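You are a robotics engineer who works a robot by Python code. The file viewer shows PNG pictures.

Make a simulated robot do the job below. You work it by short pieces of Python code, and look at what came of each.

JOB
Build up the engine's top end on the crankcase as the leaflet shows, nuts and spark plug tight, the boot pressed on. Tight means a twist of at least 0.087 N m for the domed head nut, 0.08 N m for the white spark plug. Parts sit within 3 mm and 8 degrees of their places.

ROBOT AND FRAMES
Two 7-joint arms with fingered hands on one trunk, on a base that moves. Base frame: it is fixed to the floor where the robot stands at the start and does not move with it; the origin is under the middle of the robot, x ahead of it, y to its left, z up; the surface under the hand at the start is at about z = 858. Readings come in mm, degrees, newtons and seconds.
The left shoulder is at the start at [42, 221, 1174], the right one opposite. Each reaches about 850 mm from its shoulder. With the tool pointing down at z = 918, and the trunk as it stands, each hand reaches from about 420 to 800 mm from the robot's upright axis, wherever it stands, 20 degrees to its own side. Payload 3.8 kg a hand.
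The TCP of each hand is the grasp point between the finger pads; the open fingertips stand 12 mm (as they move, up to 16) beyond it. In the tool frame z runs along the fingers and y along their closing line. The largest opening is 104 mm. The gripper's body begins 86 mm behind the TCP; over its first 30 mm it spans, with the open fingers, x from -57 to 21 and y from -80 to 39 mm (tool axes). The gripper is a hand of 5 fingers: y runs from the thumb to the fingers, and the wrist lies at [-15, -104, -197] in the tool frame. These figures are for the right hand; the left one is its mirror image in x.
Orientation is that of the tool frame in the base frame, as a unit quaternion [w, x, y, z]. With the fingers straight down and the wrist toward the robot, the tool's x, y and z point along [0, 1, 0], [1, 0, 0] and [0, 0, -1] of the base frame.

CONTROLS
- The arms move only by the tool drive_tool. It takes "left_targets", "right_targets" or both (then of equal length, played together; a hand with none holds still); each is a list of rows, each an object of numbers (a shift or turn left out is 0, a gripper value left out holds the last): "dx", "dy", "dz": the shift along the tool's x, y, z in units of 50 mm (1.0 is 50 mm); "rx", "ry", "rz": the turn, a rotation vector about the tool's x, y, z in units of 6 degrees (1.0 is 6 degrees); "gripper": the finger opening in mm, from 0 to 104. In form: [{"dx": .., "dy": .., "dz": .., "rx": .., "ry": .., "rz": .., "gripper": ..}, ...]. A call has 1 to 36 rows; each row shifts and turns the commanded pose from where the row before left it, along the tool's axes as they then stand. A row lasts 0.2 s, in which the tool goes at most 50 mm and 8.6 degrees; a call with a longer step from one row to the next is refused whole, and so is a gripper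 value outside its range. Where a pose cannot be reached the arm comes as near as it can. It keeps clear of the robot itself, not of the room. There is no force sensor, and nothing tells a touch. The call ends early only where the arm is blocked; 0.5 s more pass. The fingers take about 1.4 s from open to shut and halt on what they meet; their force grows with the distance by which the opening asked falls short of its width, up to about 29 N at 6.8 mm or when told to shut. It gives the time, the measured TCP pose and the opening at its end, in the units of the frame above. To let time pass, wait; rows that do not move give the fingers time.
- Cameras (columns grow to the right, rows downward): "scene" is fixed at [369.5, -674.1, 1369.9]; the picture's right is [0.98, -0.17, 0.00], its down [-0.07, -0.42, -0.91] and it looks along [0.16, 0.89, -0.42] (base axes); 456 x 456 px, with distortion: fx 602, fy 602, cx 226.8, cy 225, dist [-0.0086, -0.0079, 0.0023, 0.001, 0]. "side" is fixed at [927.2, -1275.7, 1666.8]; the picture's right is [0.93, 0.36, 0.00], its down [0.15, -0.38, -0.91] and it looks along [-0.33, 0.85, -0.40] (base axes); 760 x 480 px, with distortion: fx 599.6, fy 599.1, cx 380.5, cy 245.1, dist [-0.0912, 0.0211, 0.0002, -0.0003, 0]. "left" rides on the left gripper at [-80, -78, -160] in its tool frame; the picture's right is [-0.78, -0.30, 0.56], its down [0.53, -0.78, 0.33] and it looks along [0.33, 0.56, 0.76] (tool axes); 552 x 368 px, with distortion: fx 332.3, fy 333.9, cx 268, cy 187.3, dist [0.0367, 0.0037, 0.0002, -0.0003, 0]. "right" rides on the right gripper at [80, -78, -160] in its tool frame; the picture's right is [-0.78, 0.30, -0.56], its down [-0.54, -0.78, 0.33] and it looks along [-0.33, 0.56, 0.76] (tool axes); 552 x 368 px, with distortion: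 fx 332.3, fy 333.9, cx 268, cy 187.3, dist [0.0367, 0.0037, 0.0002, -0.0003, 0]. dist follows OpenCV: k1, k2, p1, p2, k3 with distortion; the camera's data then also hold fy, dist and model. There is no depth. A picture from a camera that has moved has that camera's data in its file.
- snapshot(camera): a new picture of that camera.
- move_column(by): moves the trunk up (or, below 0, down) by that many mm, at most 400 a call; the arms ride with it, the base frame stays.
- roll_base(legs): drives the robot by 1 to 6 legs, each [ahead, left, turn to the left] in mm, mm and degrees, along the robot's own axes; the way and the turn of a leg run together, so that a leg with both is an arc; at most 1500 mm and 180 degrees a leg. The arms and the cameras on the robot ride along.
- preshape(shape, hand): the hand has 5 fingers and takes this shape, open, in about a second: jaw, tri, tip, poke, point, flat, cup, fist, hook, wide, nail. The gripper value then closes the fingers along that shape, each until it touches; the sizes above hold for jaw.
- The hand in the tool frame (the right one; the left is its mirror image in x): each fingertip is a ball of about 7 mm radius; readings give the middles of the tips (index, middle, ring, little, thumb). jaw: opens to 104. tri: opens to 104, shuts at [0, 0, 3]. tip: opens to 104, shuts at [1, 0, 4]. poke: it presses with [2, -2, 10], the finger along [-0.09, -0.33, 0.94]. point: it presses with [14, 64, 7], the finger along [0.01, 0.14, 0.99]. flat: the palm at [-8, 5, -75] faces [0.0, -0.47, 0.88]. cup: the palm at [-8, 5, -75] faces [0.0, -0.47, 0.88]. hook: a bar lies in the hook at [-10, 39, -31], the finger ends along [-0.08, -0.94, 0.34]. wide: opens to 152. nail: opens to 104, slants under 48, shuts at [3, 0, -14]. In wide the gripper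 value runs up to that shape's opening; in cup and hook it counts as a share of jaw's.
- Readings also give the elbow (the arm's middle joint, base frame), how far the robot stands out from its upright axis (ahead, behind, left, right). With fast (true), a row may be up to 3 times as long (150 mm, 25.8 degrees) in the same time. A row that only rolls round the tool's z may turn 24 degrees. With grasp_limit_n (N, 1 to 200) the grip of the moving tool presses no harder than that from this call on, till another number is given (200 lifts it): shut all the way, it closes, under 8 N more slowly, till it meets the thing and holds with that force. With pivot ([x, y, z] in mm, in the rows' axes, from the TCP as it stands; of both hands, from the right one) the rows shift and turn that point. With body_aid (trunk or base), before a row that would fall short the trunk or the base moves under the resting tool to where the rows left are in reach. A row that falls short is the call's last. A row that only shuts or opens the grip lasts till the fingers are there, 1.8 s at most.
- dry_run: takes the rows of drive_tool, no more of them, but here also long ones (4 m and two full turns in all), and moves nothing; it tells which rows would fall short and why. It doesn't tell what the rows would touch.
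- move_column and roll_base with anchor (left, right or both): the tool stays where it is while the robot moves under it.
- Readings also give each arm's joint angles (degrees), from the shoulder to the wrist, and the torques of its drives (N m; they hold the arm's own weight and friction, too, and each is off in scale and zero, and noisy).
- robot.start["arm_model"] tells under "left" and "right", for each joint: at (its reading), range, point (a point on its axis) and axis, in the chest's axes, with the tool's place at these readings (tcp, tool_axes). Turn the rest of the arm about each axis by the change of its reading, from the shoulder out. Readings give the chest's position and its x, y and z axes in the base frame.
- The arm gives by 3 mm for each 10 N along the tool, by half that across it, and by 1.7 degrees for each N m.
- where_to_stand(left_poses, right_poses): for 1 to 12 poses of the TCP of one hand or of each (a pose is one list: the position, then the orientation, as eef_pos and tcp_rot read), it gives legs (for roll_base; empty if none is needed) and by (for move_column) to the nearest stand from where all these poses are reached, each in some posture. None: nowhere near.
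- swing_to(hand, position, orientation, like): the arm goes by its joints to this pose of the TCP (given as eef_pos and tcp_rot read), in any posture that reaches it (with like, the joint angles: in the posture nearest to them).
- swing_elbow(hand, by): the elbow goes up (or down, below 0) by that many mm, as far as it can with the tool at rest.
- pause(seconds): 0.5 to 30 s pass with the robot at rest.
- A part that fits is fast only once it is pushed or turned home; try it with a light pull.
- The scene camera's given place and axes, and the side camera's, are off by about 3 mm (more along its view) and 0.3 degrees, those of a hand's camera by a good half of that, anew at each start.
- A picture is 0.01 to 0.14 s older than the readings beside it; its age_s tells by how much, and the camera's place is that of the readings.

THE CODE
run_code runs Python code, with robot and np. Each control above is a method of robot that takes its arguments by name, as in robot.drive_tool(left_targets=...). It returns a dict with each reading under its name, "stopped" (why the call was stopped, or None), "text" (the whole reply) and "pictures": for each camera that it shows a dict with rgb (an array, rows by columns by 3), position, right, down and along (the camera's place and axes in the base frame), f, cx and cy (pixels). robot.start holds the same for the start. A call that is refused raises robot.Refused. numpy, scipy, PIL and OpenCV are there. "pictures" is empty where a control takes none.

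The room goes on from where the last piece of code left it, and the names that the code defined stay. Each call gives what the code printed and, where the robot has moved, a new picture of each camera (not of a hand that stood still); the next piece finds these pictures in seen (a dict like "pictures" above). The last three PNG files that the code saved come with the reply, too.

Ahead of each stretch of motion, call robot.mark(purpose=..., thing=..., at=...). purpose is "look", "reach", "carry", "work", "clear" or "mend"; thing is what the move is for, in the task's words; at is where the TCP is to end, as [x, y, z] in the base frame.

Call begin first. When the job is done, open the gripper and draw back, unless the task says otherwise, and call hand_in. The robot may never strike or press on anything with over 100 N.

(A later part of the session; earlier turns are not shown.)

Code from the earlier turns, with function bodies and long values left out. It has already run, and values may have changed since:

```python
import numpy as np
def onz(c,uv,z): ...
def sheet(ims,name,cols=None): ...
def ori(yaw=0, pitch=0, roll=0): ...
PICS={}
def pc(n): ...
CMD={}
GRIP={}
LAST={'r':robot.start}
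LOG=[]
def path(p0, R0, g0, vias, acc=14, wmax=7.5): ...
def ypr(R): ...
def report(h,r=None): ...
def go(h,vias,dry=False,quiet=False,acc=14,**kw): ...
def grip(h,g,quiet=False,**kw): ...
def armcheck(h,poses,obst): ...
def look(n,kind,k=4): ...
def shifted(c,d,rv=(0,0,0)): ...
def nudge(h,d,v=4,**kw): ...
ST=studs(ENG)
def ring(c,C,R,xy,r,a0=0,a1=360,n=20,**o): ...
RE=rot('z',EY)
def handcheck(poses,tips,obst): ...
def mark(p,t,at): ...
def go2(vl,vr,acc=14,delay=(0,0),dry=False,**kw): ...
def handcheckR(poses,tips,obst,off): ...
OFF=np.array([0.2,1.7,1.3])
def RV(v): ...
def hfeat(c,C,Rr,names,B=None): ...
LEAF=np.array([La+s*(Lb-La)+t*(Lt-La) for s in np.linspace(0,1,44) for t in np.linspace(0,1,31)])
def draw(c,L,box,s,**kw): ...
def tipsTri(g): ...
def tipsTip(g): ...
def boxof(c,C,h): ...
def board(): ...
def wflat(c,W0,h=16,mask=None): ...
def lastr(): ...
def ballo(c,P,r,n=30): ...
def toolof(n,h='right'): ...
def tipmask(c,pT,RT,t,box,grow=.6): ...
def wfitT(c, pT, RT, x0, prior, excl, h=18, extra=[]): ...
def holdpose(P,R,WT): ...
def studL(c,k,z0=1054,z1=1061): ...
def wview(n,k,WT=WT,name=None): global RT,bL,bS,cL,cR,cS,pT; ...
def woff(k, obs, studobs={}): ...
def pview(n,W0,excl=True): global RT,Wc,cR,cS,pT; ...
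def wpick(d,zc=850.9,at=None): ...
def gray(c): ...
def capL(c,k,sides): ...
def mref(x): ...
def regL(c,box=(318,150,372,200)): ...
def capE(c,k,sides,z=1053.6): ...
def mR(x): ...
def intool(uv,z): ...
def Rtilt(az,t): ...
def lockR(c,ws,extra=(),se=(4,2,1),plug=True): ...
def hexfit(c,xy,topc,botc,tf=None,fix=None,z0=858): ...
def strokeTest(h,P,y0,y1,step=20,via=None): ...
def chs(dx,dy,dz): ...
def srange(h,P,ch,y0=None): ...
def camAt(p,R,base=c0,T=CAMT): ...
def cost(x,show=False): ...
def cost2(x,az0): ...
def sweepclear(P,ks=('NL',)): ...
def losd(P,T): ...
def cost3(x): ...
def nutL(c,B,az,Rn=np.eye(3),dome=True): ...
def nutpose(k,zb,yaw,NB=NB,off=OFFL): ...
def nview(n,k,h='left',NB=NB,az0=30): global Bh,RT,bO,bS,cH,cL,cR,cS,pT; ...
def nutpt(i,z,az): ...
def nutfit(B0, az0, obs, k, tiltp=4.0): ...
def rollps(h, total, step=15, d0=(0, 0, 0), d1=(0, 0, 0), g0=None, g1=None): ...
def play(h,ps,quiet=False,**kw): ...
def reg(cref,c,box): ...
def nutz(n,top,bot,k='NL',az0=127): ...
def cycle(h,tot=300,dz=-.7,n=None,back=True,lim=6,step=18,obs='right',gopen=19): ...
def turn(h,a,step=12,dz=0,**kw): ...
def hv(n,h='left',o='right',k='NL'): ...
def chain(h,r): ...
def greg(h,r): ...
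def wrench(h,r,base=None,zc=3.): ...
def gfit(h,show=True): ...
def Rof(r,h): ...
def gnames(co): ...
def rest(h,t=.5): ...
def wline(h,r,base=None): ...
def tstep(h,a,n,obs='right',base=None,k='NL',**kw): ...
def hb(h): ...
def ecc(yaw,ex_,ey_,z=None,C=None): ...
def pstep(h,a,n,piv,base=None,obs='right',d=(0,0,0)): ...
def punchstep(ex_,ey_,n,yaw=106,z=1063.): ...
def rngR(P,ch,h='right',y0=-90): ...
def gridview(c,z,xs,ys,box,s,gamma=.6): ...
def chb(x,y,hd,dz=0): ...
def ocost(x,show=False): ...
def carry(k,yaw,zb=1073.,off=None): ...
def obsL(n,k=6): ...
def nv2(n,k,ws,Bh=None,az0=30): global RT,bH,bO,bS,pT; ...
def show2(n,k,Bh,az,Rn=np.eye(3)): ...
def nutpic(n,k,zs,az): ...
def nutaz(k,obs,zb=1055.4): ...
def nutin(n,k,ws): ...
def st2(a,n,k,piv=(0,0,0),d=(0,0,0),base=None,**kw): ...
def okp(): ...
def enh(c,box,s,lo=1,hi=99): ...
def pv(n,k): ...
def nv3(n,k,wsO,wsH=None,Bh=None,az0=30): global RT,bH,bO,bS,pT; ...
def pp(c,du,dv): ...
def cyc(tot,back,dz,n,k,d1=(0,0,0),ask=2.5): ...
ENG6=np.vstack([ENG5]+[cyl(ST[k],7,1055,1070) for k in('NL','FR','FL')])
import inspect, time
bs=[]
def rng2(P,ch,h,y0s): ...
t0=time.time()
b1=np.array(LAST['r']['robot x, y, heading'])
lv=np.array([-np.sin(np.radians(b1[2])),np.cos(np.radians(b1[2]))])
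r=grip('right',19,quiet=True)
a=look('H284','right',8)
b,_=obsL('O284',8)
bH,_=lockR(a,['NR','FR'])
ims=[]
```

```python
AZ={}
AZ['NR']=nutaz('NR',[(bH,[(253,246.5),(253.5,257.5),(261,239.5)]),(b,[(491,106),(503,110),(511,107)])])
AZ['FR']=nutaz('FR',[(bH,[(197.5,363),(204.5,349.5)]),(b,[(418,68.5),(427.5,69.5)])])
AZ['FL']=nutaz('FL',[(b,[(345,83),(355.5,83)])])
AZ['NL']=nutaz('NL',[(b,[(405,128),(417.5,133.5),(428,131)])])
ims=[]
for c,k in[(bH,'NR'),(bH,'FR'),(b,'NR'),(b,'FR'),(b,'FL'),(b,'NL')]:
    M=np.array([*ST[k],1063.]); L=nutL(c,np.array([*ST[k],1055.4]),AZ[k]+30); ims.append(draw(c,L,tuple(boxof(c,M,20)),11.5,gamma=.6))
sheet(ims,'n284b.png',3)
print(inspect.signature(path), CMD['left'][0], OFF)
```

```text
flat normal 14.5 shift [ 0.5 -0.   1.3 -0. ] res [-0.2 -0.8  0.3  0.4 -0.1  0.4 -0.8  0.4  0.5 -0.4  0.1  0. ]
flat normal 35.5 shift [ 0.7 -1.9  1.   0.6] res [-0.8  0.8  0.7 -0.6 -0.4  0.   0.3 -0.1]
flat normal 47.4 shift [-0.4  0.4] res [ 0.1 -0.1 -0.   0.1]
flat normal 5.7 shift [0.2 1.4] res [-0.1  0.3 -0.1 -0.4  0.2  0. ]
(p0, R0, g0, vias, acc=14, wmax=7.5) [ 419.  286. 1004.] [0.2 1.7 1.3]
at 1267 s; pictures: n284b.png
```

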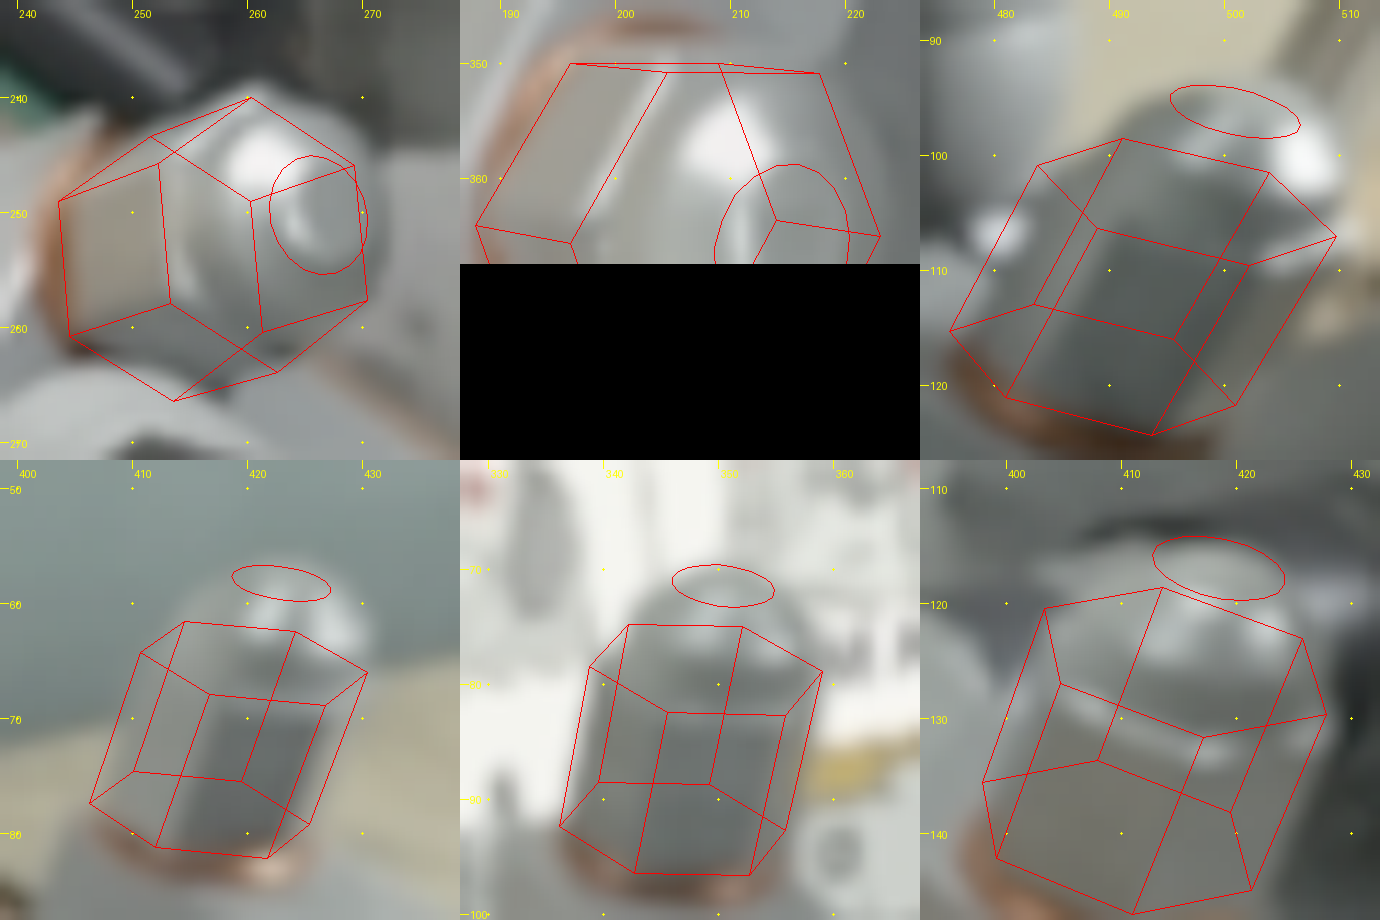

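```python
t=np.linspace(0,2*np.pi,12,endpoint=False)
nutc=np.array([[ST['NR'][0]+r_*np.cos(a),ST['NR'][1]+r_*np.sin(a),z] for r_,z in[(6.9,1057),(6.9,1061),(6.9,1065),(5,1068),(2,1070)] for a in t])
ENG7=np.r_[ENG6,nutc]
SS=-130; dS=np.r_[SS*lv,0]; print(dS)
pL=np.array([*ST['FR'],1092])-OFF*[1,1,0]-dS; pR=np.array([458,-152,1000.])-dS
p0=CMD['right'][0]
vr=[dict(p=p0+[0,0,24],v=10),dict(p=np.array([445,90,1105.]),R=ori(-110,0),v=14),dict(p=np.array([438,20,1075.]),R=ori(-40,0),v=14),dict(p=pR,R=ori(15,0),g=26,v=14)]
vl=[dict(p=np.array([445,292,1060.]),R=ori(35,6,-22),v=14),dict(p=pL,R=ori(95.5,0),v=14)]
nr=len(path(*CMD['right'],GRIP['right'],vr)); nl=len(path(*CMD['left'],GRIP['left'],vl)); print(nr,nl)
P=go2(vl,vr,delay=(nr-nl,0),dry=True)
print(handcheck(P['left'],tipsTip(24),ENG7),handcheckR(P['right'][2:],tipsTri(22),ENG7,np.array([.7,2.2,0])))
print(armcheck('left',P['left'],np.r_[ENG7,LEAF]),armcheck('right',P['right'],np.r_[ENG7,LEAF]))
def keyp(h,p,R):
    s=1 if h=='right' else -1
    return np.array([p+R@np.array(v)*[s,1,1] for v in[(0,0,0),(-15,0,-80),(-15,-50,-140),(-15,-104,-197),(80,-78,-160)]])
print([int(np.linalg.norm(keyp('left',*a[:2])[:,None]-keyp('right',*b_[:2])[None],axis=2).min()) for a,b_ in zip(P['left'],P['right'])])
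```

```text
[  25.03 -127.57    0.  ]
27 15
27 every row is in reach
left fingertips at the last pose, as now bent (base frame): [[485.0, 301.0, 1088.0], [480.0, 278.0, 1139.0], [463.0, 273.0, 1147.0], [452.0, 271.0, 1154.0], [489.0, 263.0, 1089.0]]
right fingertips at the last pose, as now bent (base frame): [[449.0, -9.0, 994.0], [452.0, -26.0, 994.0], [434.0, -48.0, 1054.0], [436.0, -60.0, 1059.0], [418.0, -26.0, 995.0]]
(np.float64(38.5), 26, 14, array([ 497.,  223., 1070.])) (np.float64(14.3), 0, 19, array([ 455.,  144., 1068.]))
{'fore': 160, 'wrist': 107, 'cam': 138, 'upper': 315} q [ 105.   -5. -105.   65.   91. -114.  150.] e 0.0
{'fore': 161, 'wrist': 103, 'cam': 124, 'upper': 302} q [ 128.  106. -138.  138. -129.   58. -141.] e 0.0
None None
[163, 167, 173, 180, 187, 194, 201, 208, 215, 221, 227, 233, 236, 218, 198, 182, 171, 165, 164, 166, 171, 180, 190, 200, 210, 221, 231]
at 1268 s; pictures: scene, side
```

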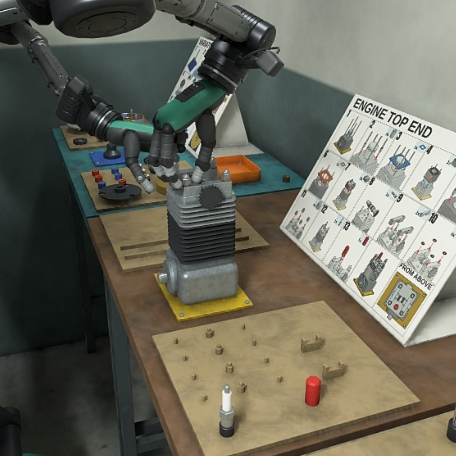

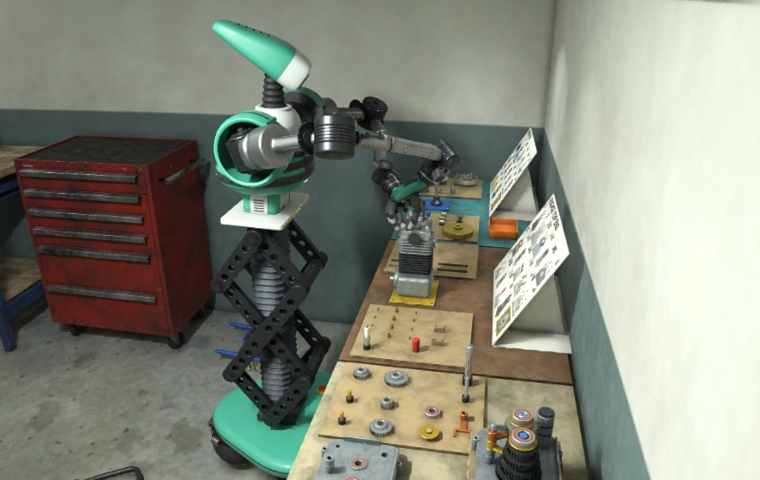

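```python
mark('reach','domed head nut',[*ST['FR'],1092])
r=go2(vl,vr,delay=(nr-nl,0))
print(r['left_joint angles'],r['right_joint angles'],r['stands out'],r['robot x, y, heading'])
```

```text
left t 1273.8 cmd [ 485.36  281.5  1092.  ] read-cmd [1.74 1.1  0.2 ] rot [-0.12  0.11  0.  ] ypr [95.5   0.11  0.12] w 25.4 stop None
   q [102.8, -5.3, -102.4, 64.7, 87.8, -115.4, 149.4] tq [15.52, 2.1, 4.73, -0.74, -0.35, -0.55, 0.0] chest [-6.5, 208.8, 1276.3]
   tips [[0.5, 18.4, 4.0], [9.6, -3.9, -47.5], [24.5, -7.0, -54.8], [35.8, -8.4, -61.9], [0.3, -19.9, 3.4]]
right t 1273.8 cmd [ 432.97  -24.43 1000.  ] read-cmd [ 0.33  2.63 -2.3 ] rot [ 0.5  -0.1   0.53] ypr [15.53 -0.23  0.46] w 25.5 stop None
   q [108.9, 101.8, -122.9, 137.7, -129.2, 51.9, -136.1] tq [4.08, -3.68, 5.28, 0.95, -0.37, -0.49, -0.1] chest [-6.5, 208.8, 1276.3]
   tips [[8.2, 20.4, 3.8], [-9.3, 20.2, 3.6], [-24.7, -7.5, -56.0], [-36.1, -8.4, -61.4], [-0.2, -20.8, 2.3]]
[102.8, -5.3, -102.4, 64.7, 87.8, -115.4, 149.4] [108.9, 101.8, -122.9, 137.7, -129.2, 51.9, -136.1] [506.0, 358.0, 338.0, 583.0] [11.4, 217.3, 11.1]
at 1274 s; pictures: scene, right, left, side
```

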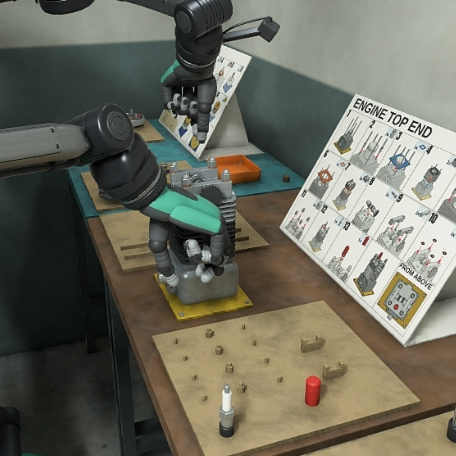

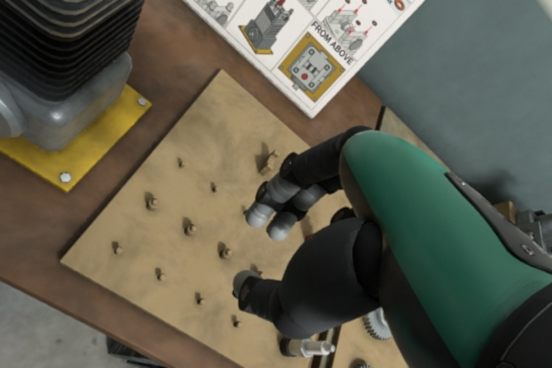

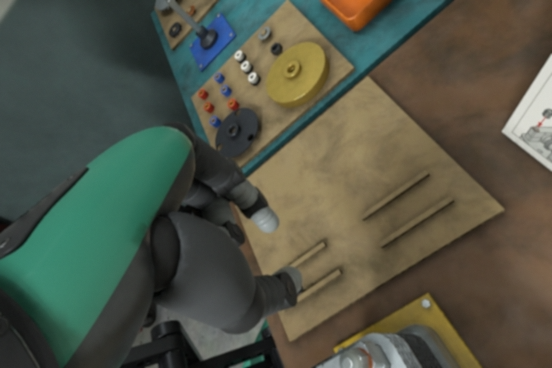

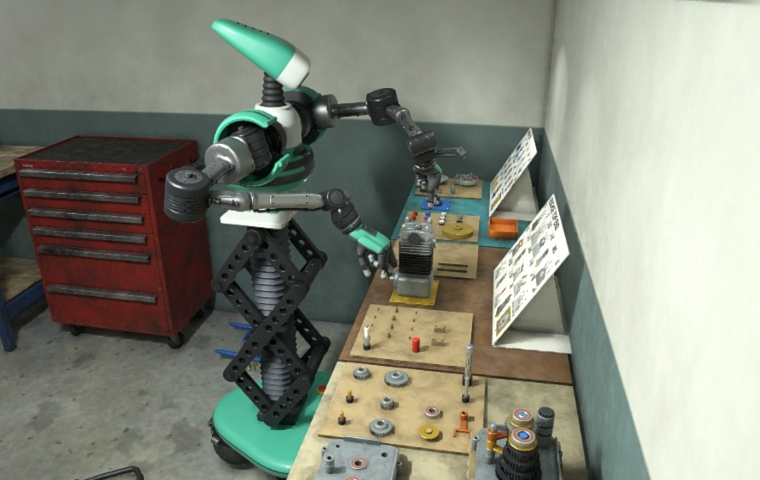

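```python
cs=look('S285','scene',3); cd=look('D285','side',3)
print(min(e[3]['stands out'][0] for e in LOG if 'stands out' in e[3]),min(e[3]['stands out'][1] for e in LOG if 'stands out' in e[3]),min(e[3]['stands out'][2] for e in LOG if 'stands out' in e[3]),min(e[3]['stands out'][3] for e in LOG if 'stands out' in e[3]))
sheet([draw(cd,[],(180,330,400,480),4,gamma=.55),draw(cs,[],(0,200,220,456),2.6,gamma=.5)],'n285.png',2)
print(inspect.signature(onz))
```

```text
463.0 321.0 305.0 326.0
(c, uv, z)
at 1274 s; pictures: n285.png
```

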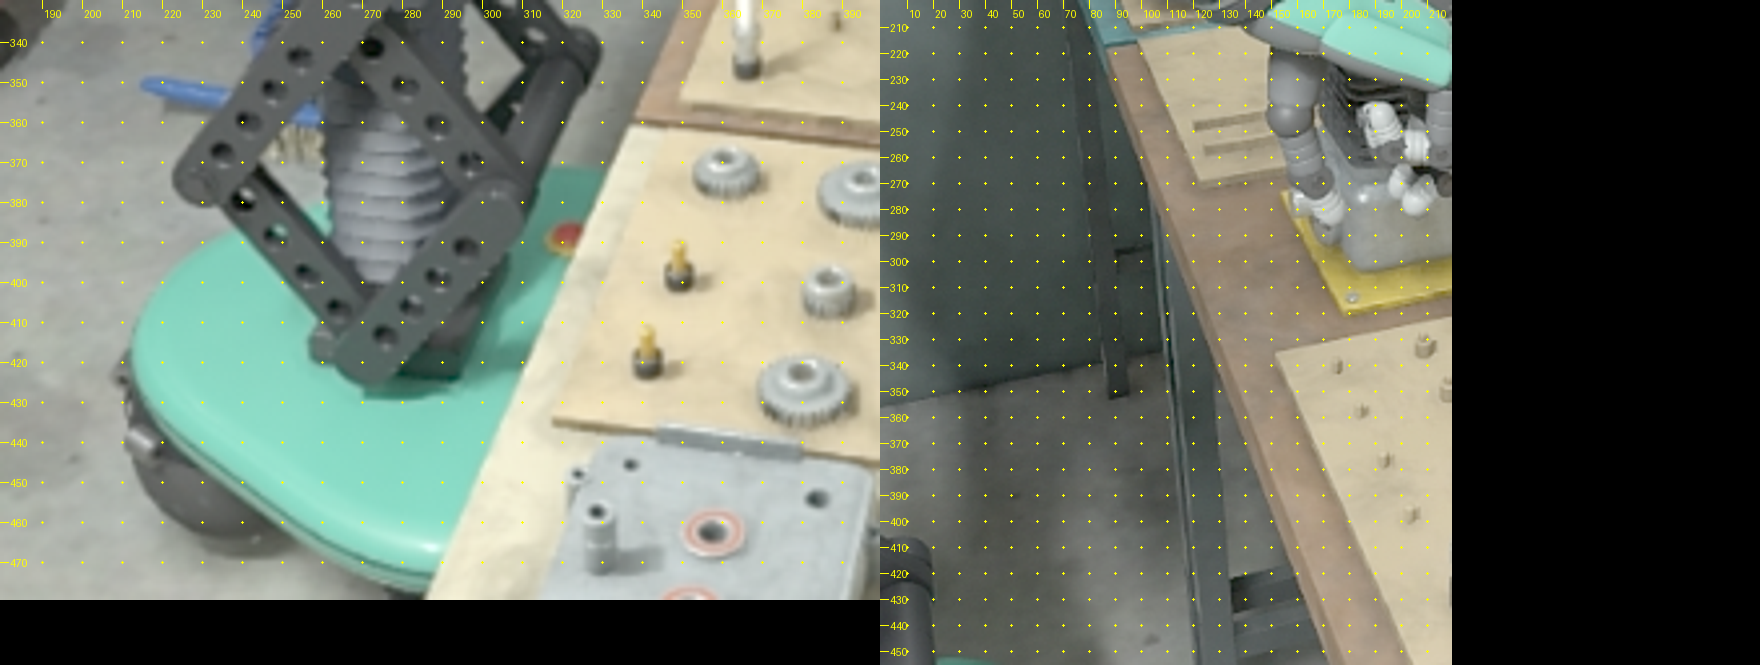

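```python
bA=np.array(LAST['r']['robot x, y, heading'])
r=robot.roll_base(legs=[[0,SS,0]]); LAST['r']=r; bB=np.array(r['robot x, y, heading']); print(bA,bB,r['stopped'])
Rz=RV([0,0,bB[2]-bA[2]])
for h in CMD:
    p,R=CMD[h]; CMD[h]=(Rz@(p-[bA[0],bA[1],0])+[bB[0],bB[1],0],Rz@R); LOG.append((h,CMD[h],GRIP[h],{a:b for a,b in r.items() if a!='pictures'})); report(h)
chN=chb(*bB); print(chN[0],r['chest position'])
a=look('L286','left',6); c=look('R286','right',6)
from PIL import Image
sheet([draw(a,[],(150,150,450,368),3,gamma=.7),draw(c,[],(150,150,450,368),3,gamma=.7)],'n286.png',2)
```

```text
[ 11.4 217.3  11.1] [37.  88.5 11.1] None
left t 1275.9 cmd [ 510.96  152.7  1092.  ] read-cmd [1.14 3.7  1.3 ] rot [-0.23  0.1   0.  ] ypr [95.5   0.22  0.13] w 25.4 stop None
   q [102.9, -5.2, -102.3, 64.8, 87.7, -115.4, 149.3] tq [15.47, 1.8, 4.77, -0.85, -0.27, -0.62, -0.03] chest [18.4, 84.0, 1276.8]
   tips [[0.5, 18.4, 4.0], [9.6, -3.9, -47.5], [24.5, -7.0, -54.8], [35.8, -8.4, -61.9], [0.3, -19.9, 3.4]]
right t 1275.9 cmd [ 458.57 -153.23 1000.  ] read-cmd [ 0.23  6.43 -2.6 ] rot [ 0.5  -0.1   0.37] ypr [15.37 -0.23  0.46] w 25.5 stop None
   q [109.0, 101.8, -122.9, 137.7, -129.2, 51.9, -136.0] tq [3.31, -3.73, 4.89, 0.94, -0.33, -0.51, -0.1] chest [18.4, 84.0, 1276.8]
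   tips [[8.2, 20.4, 3.8], [-9.3, 20.2, 3.6], [-24.7, -7.5, -56.0], [-36.1, -8.4, -61.4], [-0.2, -20.8, 2.3]]
[  18.14   83.37 1272.1 ] [18.4, 84.0, 1276.8]
at 1276 s; pictures: scene, right, left, side, n286.png
```

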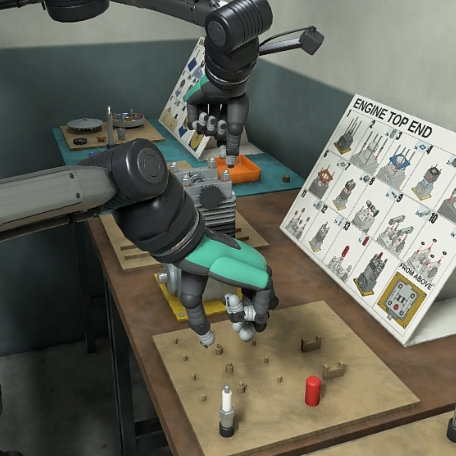

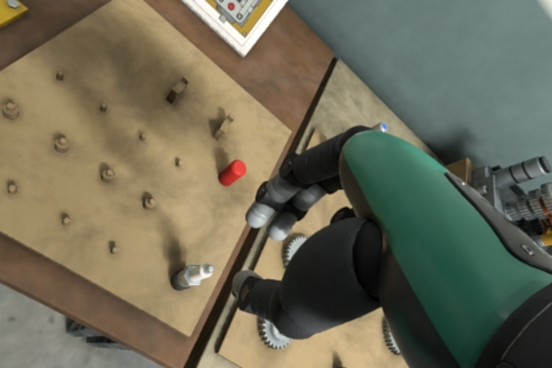

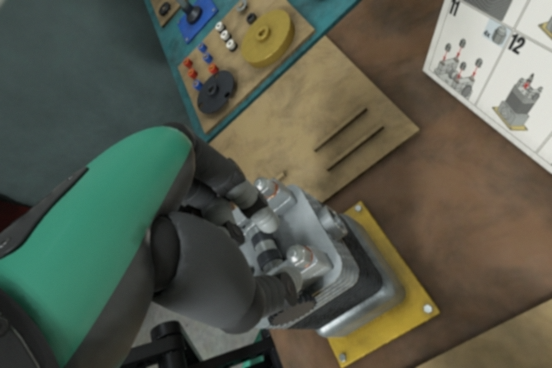

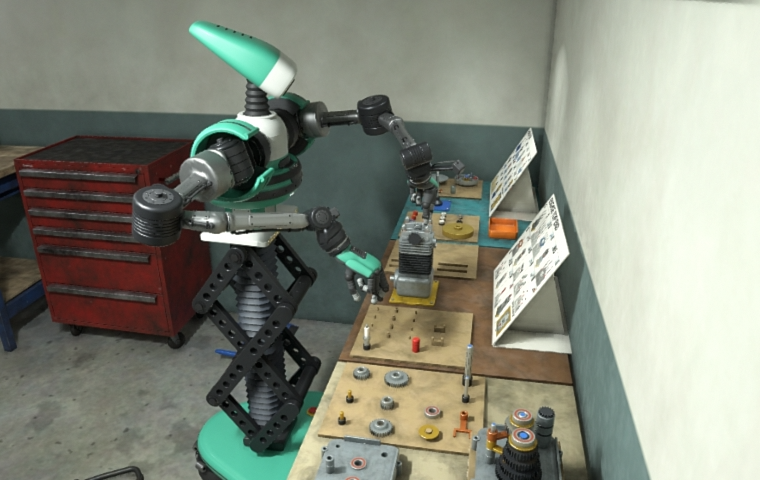

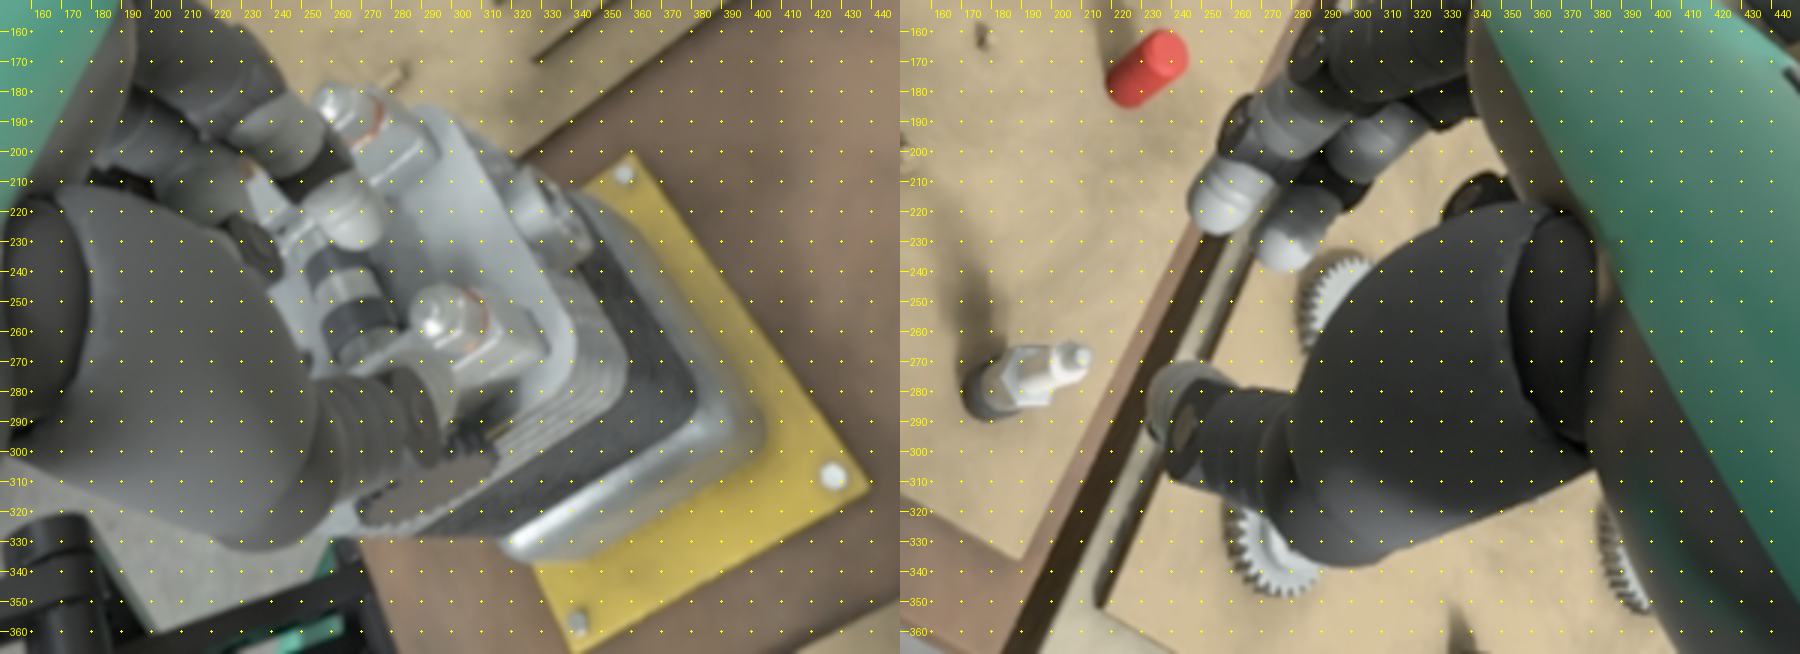

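```python
def ovl(c,ks,zb=1055.4,half=20,s=11.5,raw=True):
    ims=[]
    for k in ks:
        M=np.array([*ST[k],1062.]); bx=tuple(boxof(c,M,half)); bi=tuple(int(v) for v in boxof(c,M,12))
        if raw: ims.append(draw(enh(c,bi,1,1,99),[],bx,s,gamma=.9))
        L=nutL(c,np.array([*ST[k],zb]),AZ[k]+30)+[ring(c,np.array([*ST[k],1054.8]),RE,(0,0),7.0)]
        ims.append(draw(c,[(l[0],l[1]) for l in L],bx,s,gamma=.7))
    return ims
bL,_=lockR(a,['FR','FL'],plug=False)
sheet(ovl(a,['FR','FL'])+ovl(bL,['FR','FL']),'n286b.png',4)
print(toolof('L286','left')[0]+bL['position']-a['position']-CMD['left'][0])
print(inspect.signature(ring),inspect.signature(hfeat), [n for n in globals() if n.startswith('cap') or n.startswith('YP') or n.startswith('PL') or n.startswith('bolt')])
```

```text
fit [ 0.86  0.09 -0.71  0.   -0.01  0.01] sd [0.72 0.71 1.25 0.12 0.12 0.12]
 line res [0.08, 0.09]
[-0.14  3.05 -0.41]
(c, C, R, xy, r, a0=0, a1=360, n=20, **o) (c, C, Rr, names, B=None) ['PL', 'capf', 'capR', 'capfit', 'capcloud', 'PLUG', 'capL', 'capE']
at 1276 s; pictures: n286b.png
```

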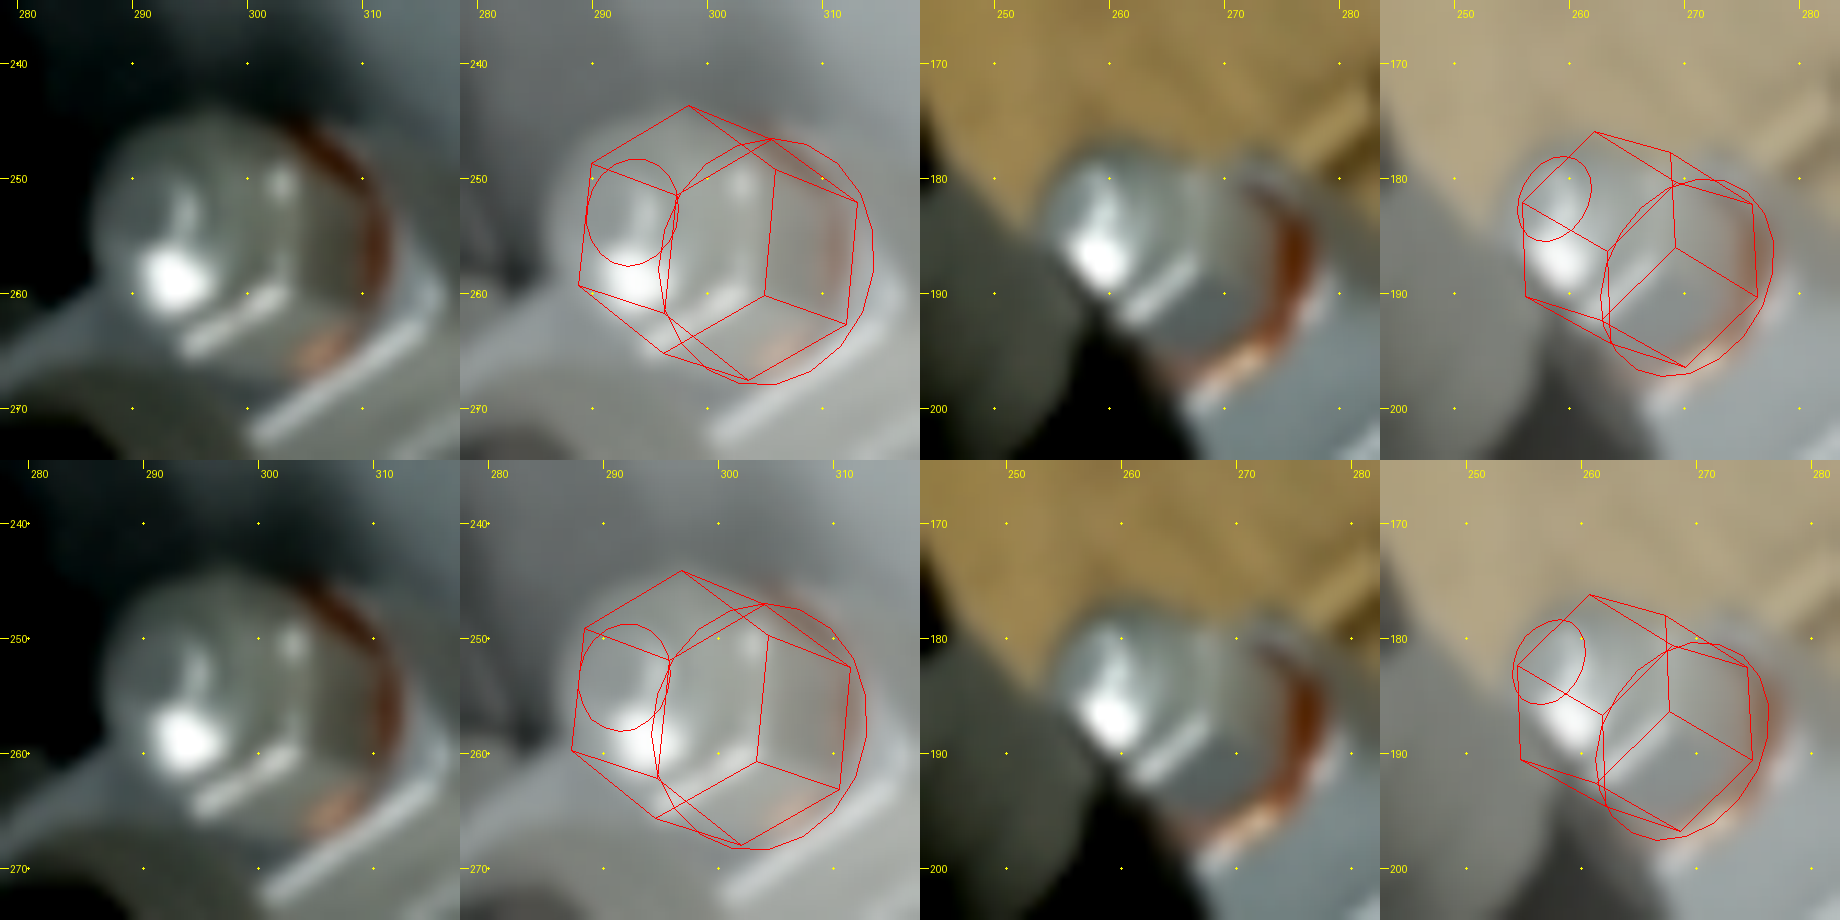

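```python
OFFL=np.array([.5,2.6,1.0])
def nutpose(k,yaw,nx=-3.,ny=-1.1,z=1064.7):
    R=ori(yaw,0); p=np.array([*ST[k],z])-R@[nx,ny,0]; return p-OFFL,R
def nutinL(n,k,ws,plug=False):
    c=look(n,'left',6); bH,_=lockR(c,ws,plug=plug); pT,RT=toolof(n,'left'); pT=pT+bH['position']-c['position']
    v=RT.T@(np.array([*ST[k],1061.])-pT); print('nut in tool',v[:2].round(1),'tcp z',pT[2].round(1),'off',(pT-CMD['left'][0]).round(1)); return bH,v
p,R=nutpose('FR',95.5); mark('reach','domed head nut',p+OFFL)
r=go('left',[dict(p=p+[0,0,12],R=R,v=9),dict(p=p,v=5)],quiet=True)
r=rest('left'); dB=wline('left',r); print(r['left_eef_pos'],np.array(r['left_eef_pos'])-CMD['left'][0])
bL,v=nutinL('L287','FR',['FR','FL'])
cs=shifted(look('S287','scene',6),[-.15,-1.48,.63])
sheet(ovl(bL,['FR'],half=30,s=8)+ovl(cs,['FR'],half=20,s=12),'n287.png',4)
```

```text
1277.7 yaw 96 w 25.4 F [ 0.   0.1 -0.5] Mxy [0. 0.] twist -0.0 [0.5, 18.4, 4.0] [9.6, -3.9, -47.5] [0.3, -19.9, 3.4] z 1062.2
[509.3, 157.2, 1062.2] [ 2.3   3.36 -1.5 ]
fit [ 0.34 -0.24  0.65  0.02  0.    0.01] sd [0.69 0.67 1.09 0.12 0.12 0.12]
 line res [-0.24, 0.12]
nut in tool [-3.2 -0. ] tcp z 1063.9 off [0.4 1.5 0.2]
at 1278 s; pictures: scene, left, side, n287.png
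```

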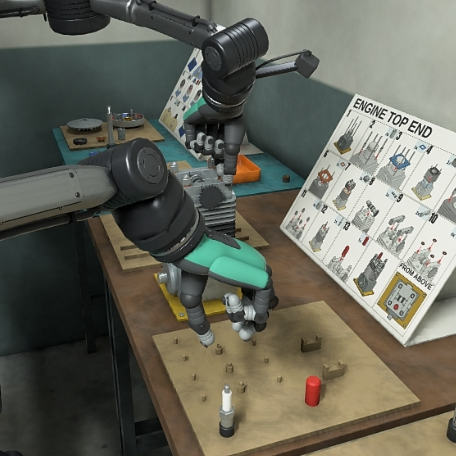

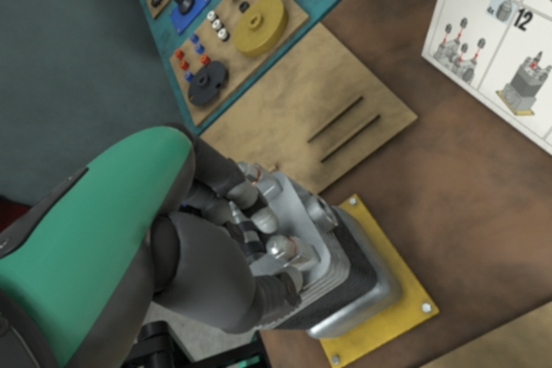

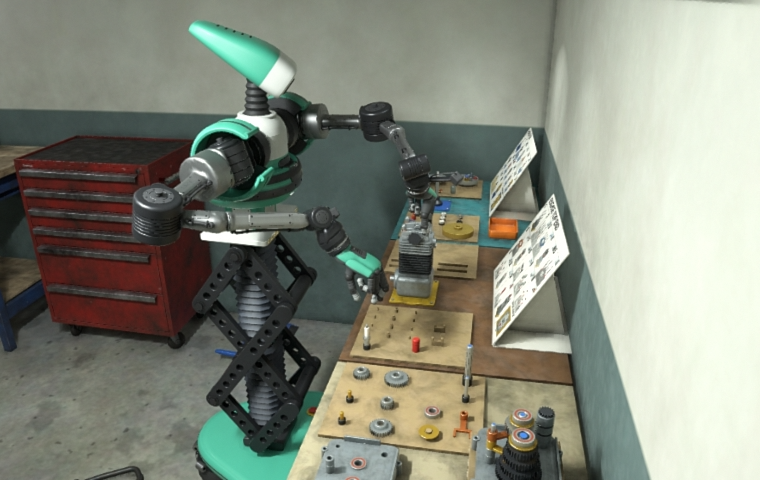

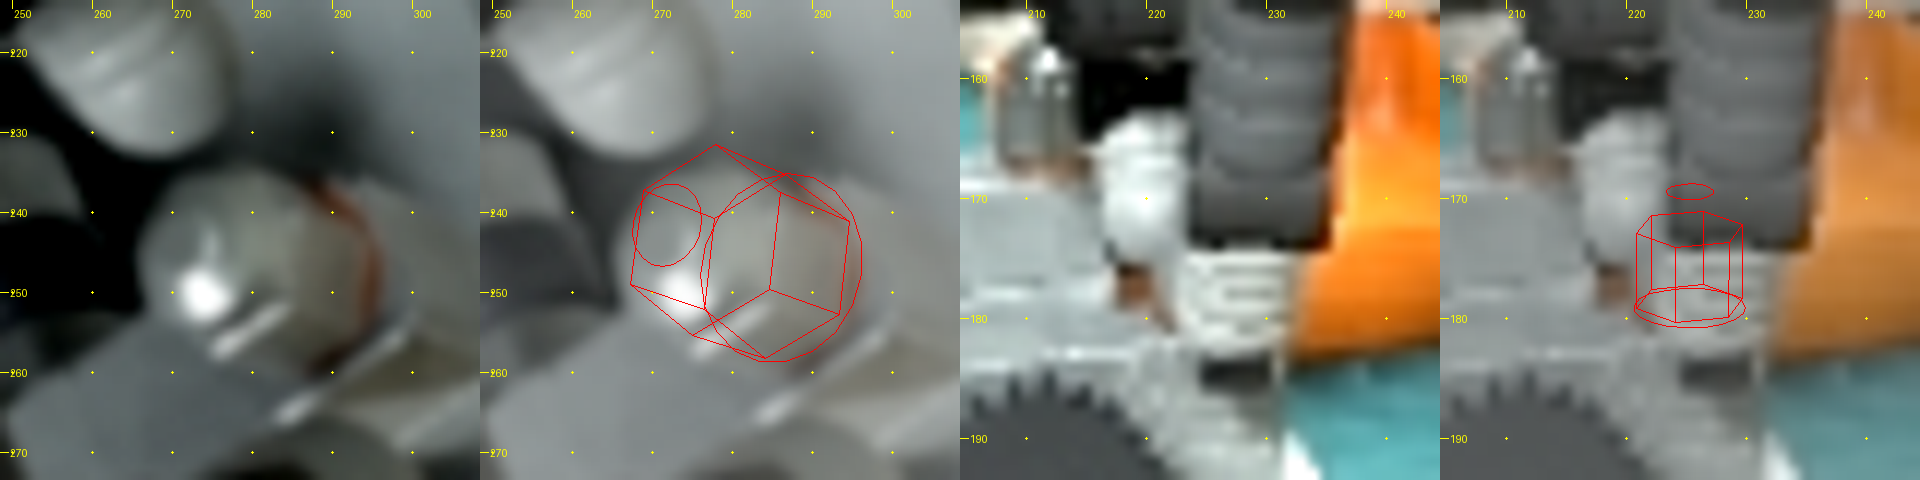

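```python
ks=[]
for n,(kind,c) in PICS.items():
    if kind=='left':
        try: p,R=toolof(n,'left')
        except Exception as e: continue
        if np.hypot(*(p[:2]-ST['NL']))<8 and abs(p[2]-1063)<4: ks.append((n,round(ypr(R)[0])))
print(ks[-25:])
```

```text
[('L216', -85), ('L217', -101), ('L219', -117), ('L220', 95), ('H221a', 95), ('H221b', 75), ('H221c', 55), ('H223a', 100), ('H223_7', 100), ('H225', 100), ('H226a', 100), ('H226b', 85), ('H226c', 70), ('H229a', 88), ('H229b', 73), ('H229c', 61), ('H230', 86), ('H231a', 86), ('H231b', 76), ('H231c', 68), ('H231d', 58), ('H231e', 48), ('H231f', 38), ('H231g', 28), ('H232', 106)]
at 1278 s; pictures: none, as the robot has not moved
```

```python
def cr(n,s=9.4,box=(255,218,305,268),g=.8): 
    c=pc(n); return draw(enh(c,(266,234,296,260),1,1,99),[],box,s,gamma=g)
sheet([cr('L287'),cr('H230'),cr('H229a'),cr('H231a'),cr('H231b'),cr('H231c'),cr('H231d'),cr('H231e'),cr('H231f'),cr('H231g'),cr('H229b'),cr('H229c')],'n287b.png',4)
for i in range(318,333):
    d=LOG[i][3]
    if d.get('rest'): wline('left',d,wrench('left',LOG[318][3])[2])
```

```text
999.1 yaw 86 w 24.8 F [0. 0. 0.] Mxy [0. 0.] twist -0.0 [-0.3, 18.8, 4.3] [9.5, -4.2, -46.6] [0.2, -19.8, 3.2] z 1065.2
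1000.9 yaw 86 w 5.1 F [ 0.1 -1.4  1.3] Mxy [-0.    0.01] twist -0.047 [-0.9, 8.1, 2.5] [8.6, -2.1, -54.0] [-1.0, -7.4, 1.4] z 1063.3
1002.3 yaw 76 w 5.3 F [-3.7 -0.7  1.8] Mxy [-0. -0.] twist 0.03 [-1.5, 6.7, 3.8] [8.7, -2.9, -58.8] [-1.0, -7.4, 1.4] z 1065.7
1003.5 yaw 68 w 5.0 F [-4.5  0.1  1.9] Mxy [-0. -0.] twist 0.046 [-1.5, 6.7, 3.8] [8.7, -2.9, -58.8] [-2.0, -4.9, 1.3] z 1065.9
1004.9 yaw 58 w 5.0 F [-5.5  1.9  1. ] Mxy [-0.01 -0.  ] twist 0.067 [-1.5, 6.7, 3.8] [8.7, -2.9, -58.8] [-2.9, -5.9, 1.1] z 1064.6
1006.5 yaw 48 w 3.4 F [-6.2  1.5  3.1] Mxy [-0. -0.] twist 0.1 [-0.5, 8.5, 4.5] [8.7, -2.9, -58.8] [-1.8, -6.5, 2.1] z 1064.6
1007.8 yaw 38 w 3.3 F [-5.7  1.9  2.7] Mxy [-0.01 -0.  ] twist 0.079 [-0.5, 8.5, 4.5] [8.7, -2.9, -58.8] [-1.8, -6.5, 2.1] z 1064.3
1009.2 yaw 28 w 2.2 F [ 0.5 -0.2  3.7] Mxy [0. 0.] twist -0.026 [-1.6, 5.2, 2.9] [8.7, -2.9, -58.8] [-4.7, -3.9, 1.3] z 1064.6
at 1278 s; pictures: n287b.png
```

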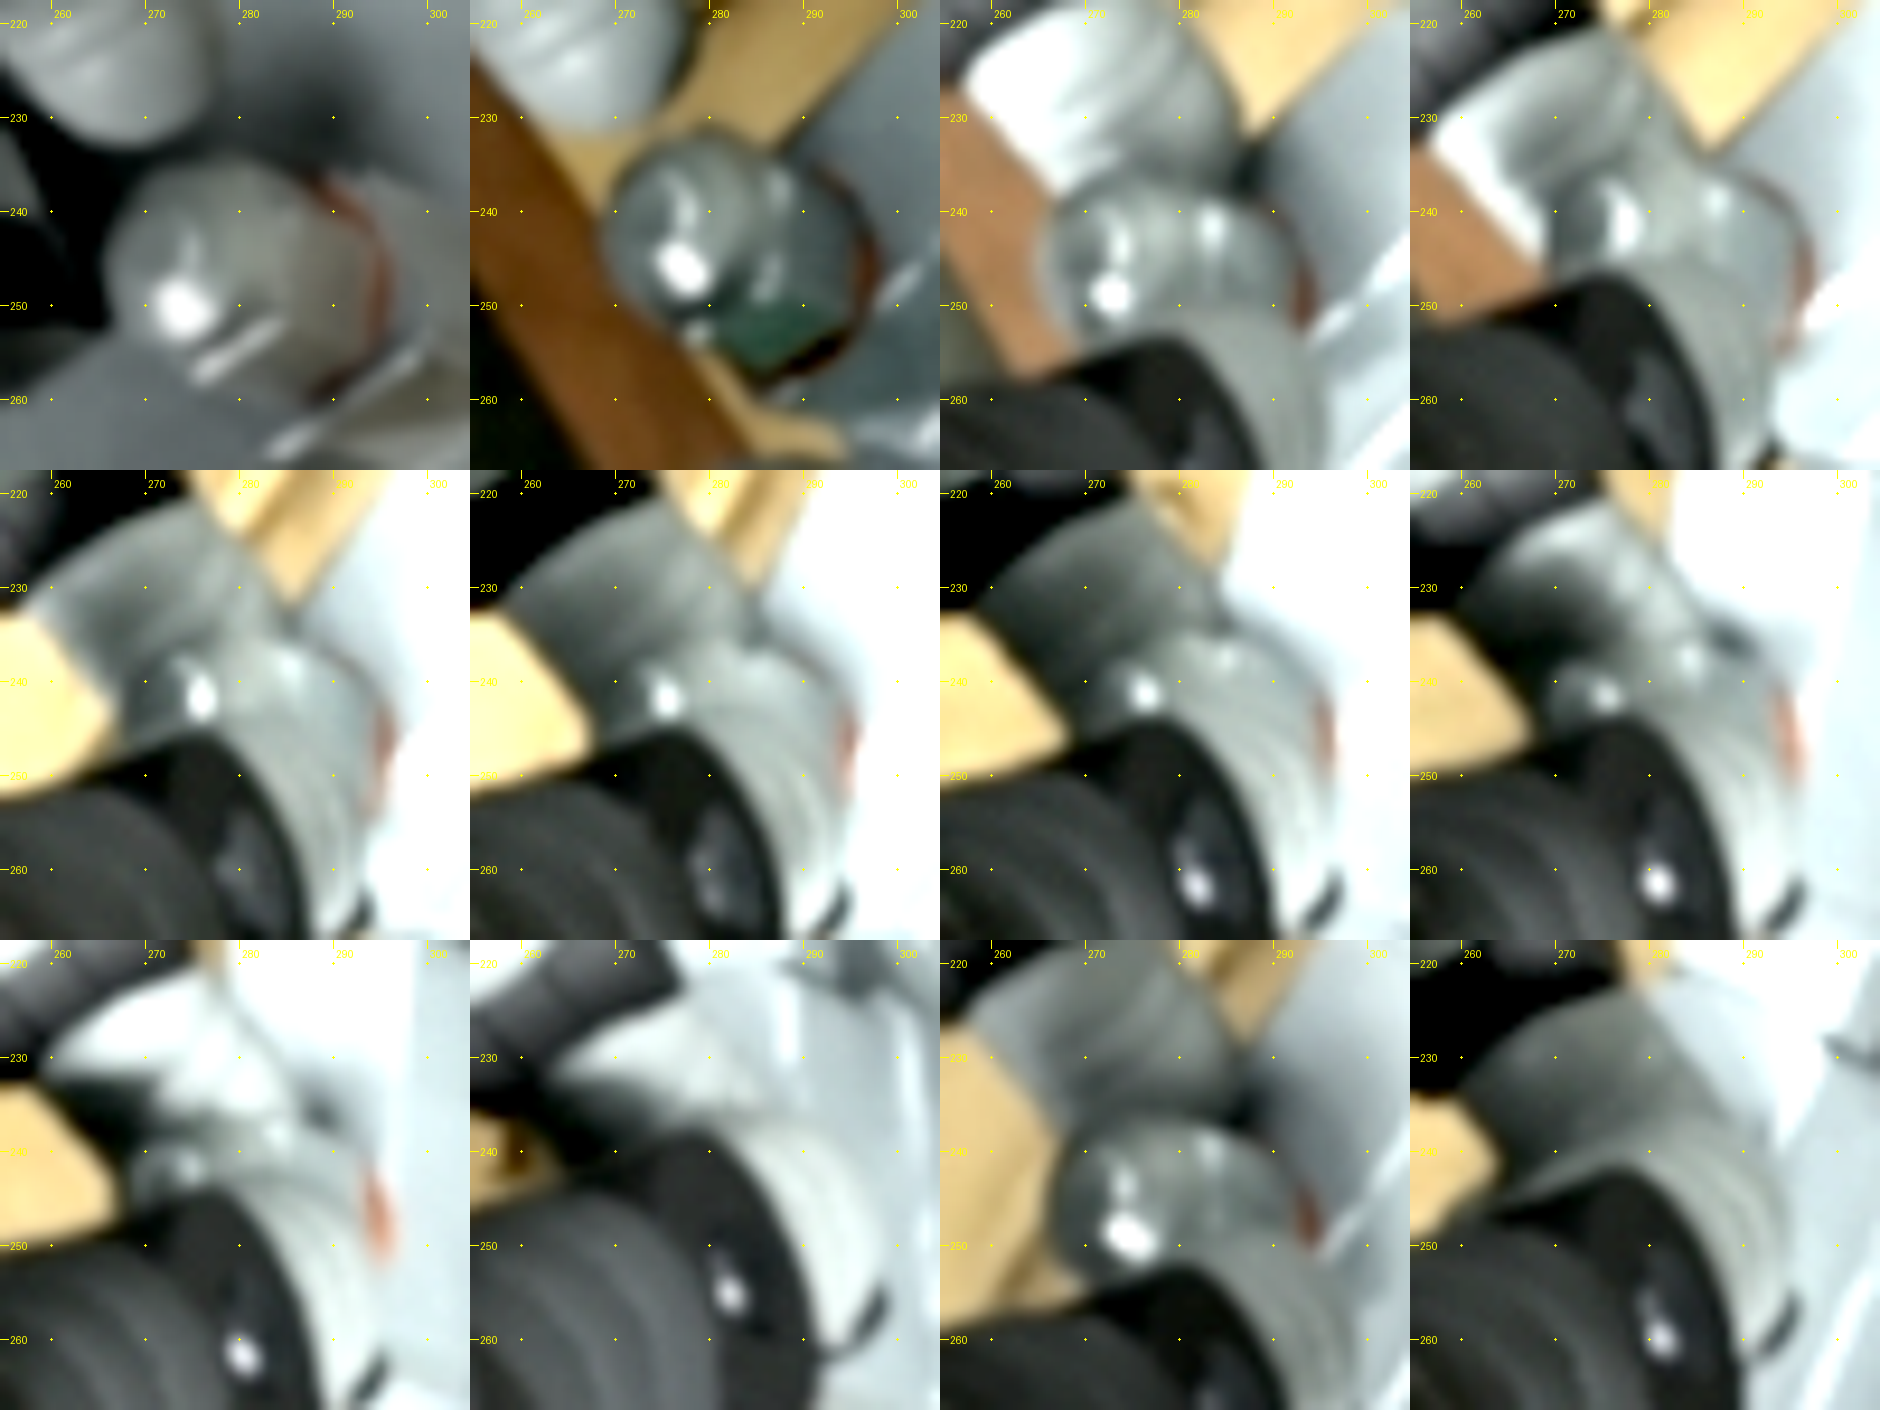

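```python
p,R=CMD['left']
r=nudge('left',R@[1.5,-.9,-.6],v=3,quiet=True); r=rest('left'); dB=wline('left',r); print(np.array(r['left_eef_pos'])-CMD['left'][0])
look('L288','left',6)
sheet([cr('L287'),cr('L288'),cr('H230')],'n288.png',3)
```

```text
1278.9 yaw 96 w 25.4 F [ 0.1 -0.  -0.3] Mxy [0. 0.] twist 0.018 [0.5, 18.4, 4.0] [9.6, -3.9, -47.5] [0.3, -19.9, 3.4] z 1063.7
[ 1.31  2.1  -0.6 ]
at 1279 s; pictures: scene, side, n288.png
```

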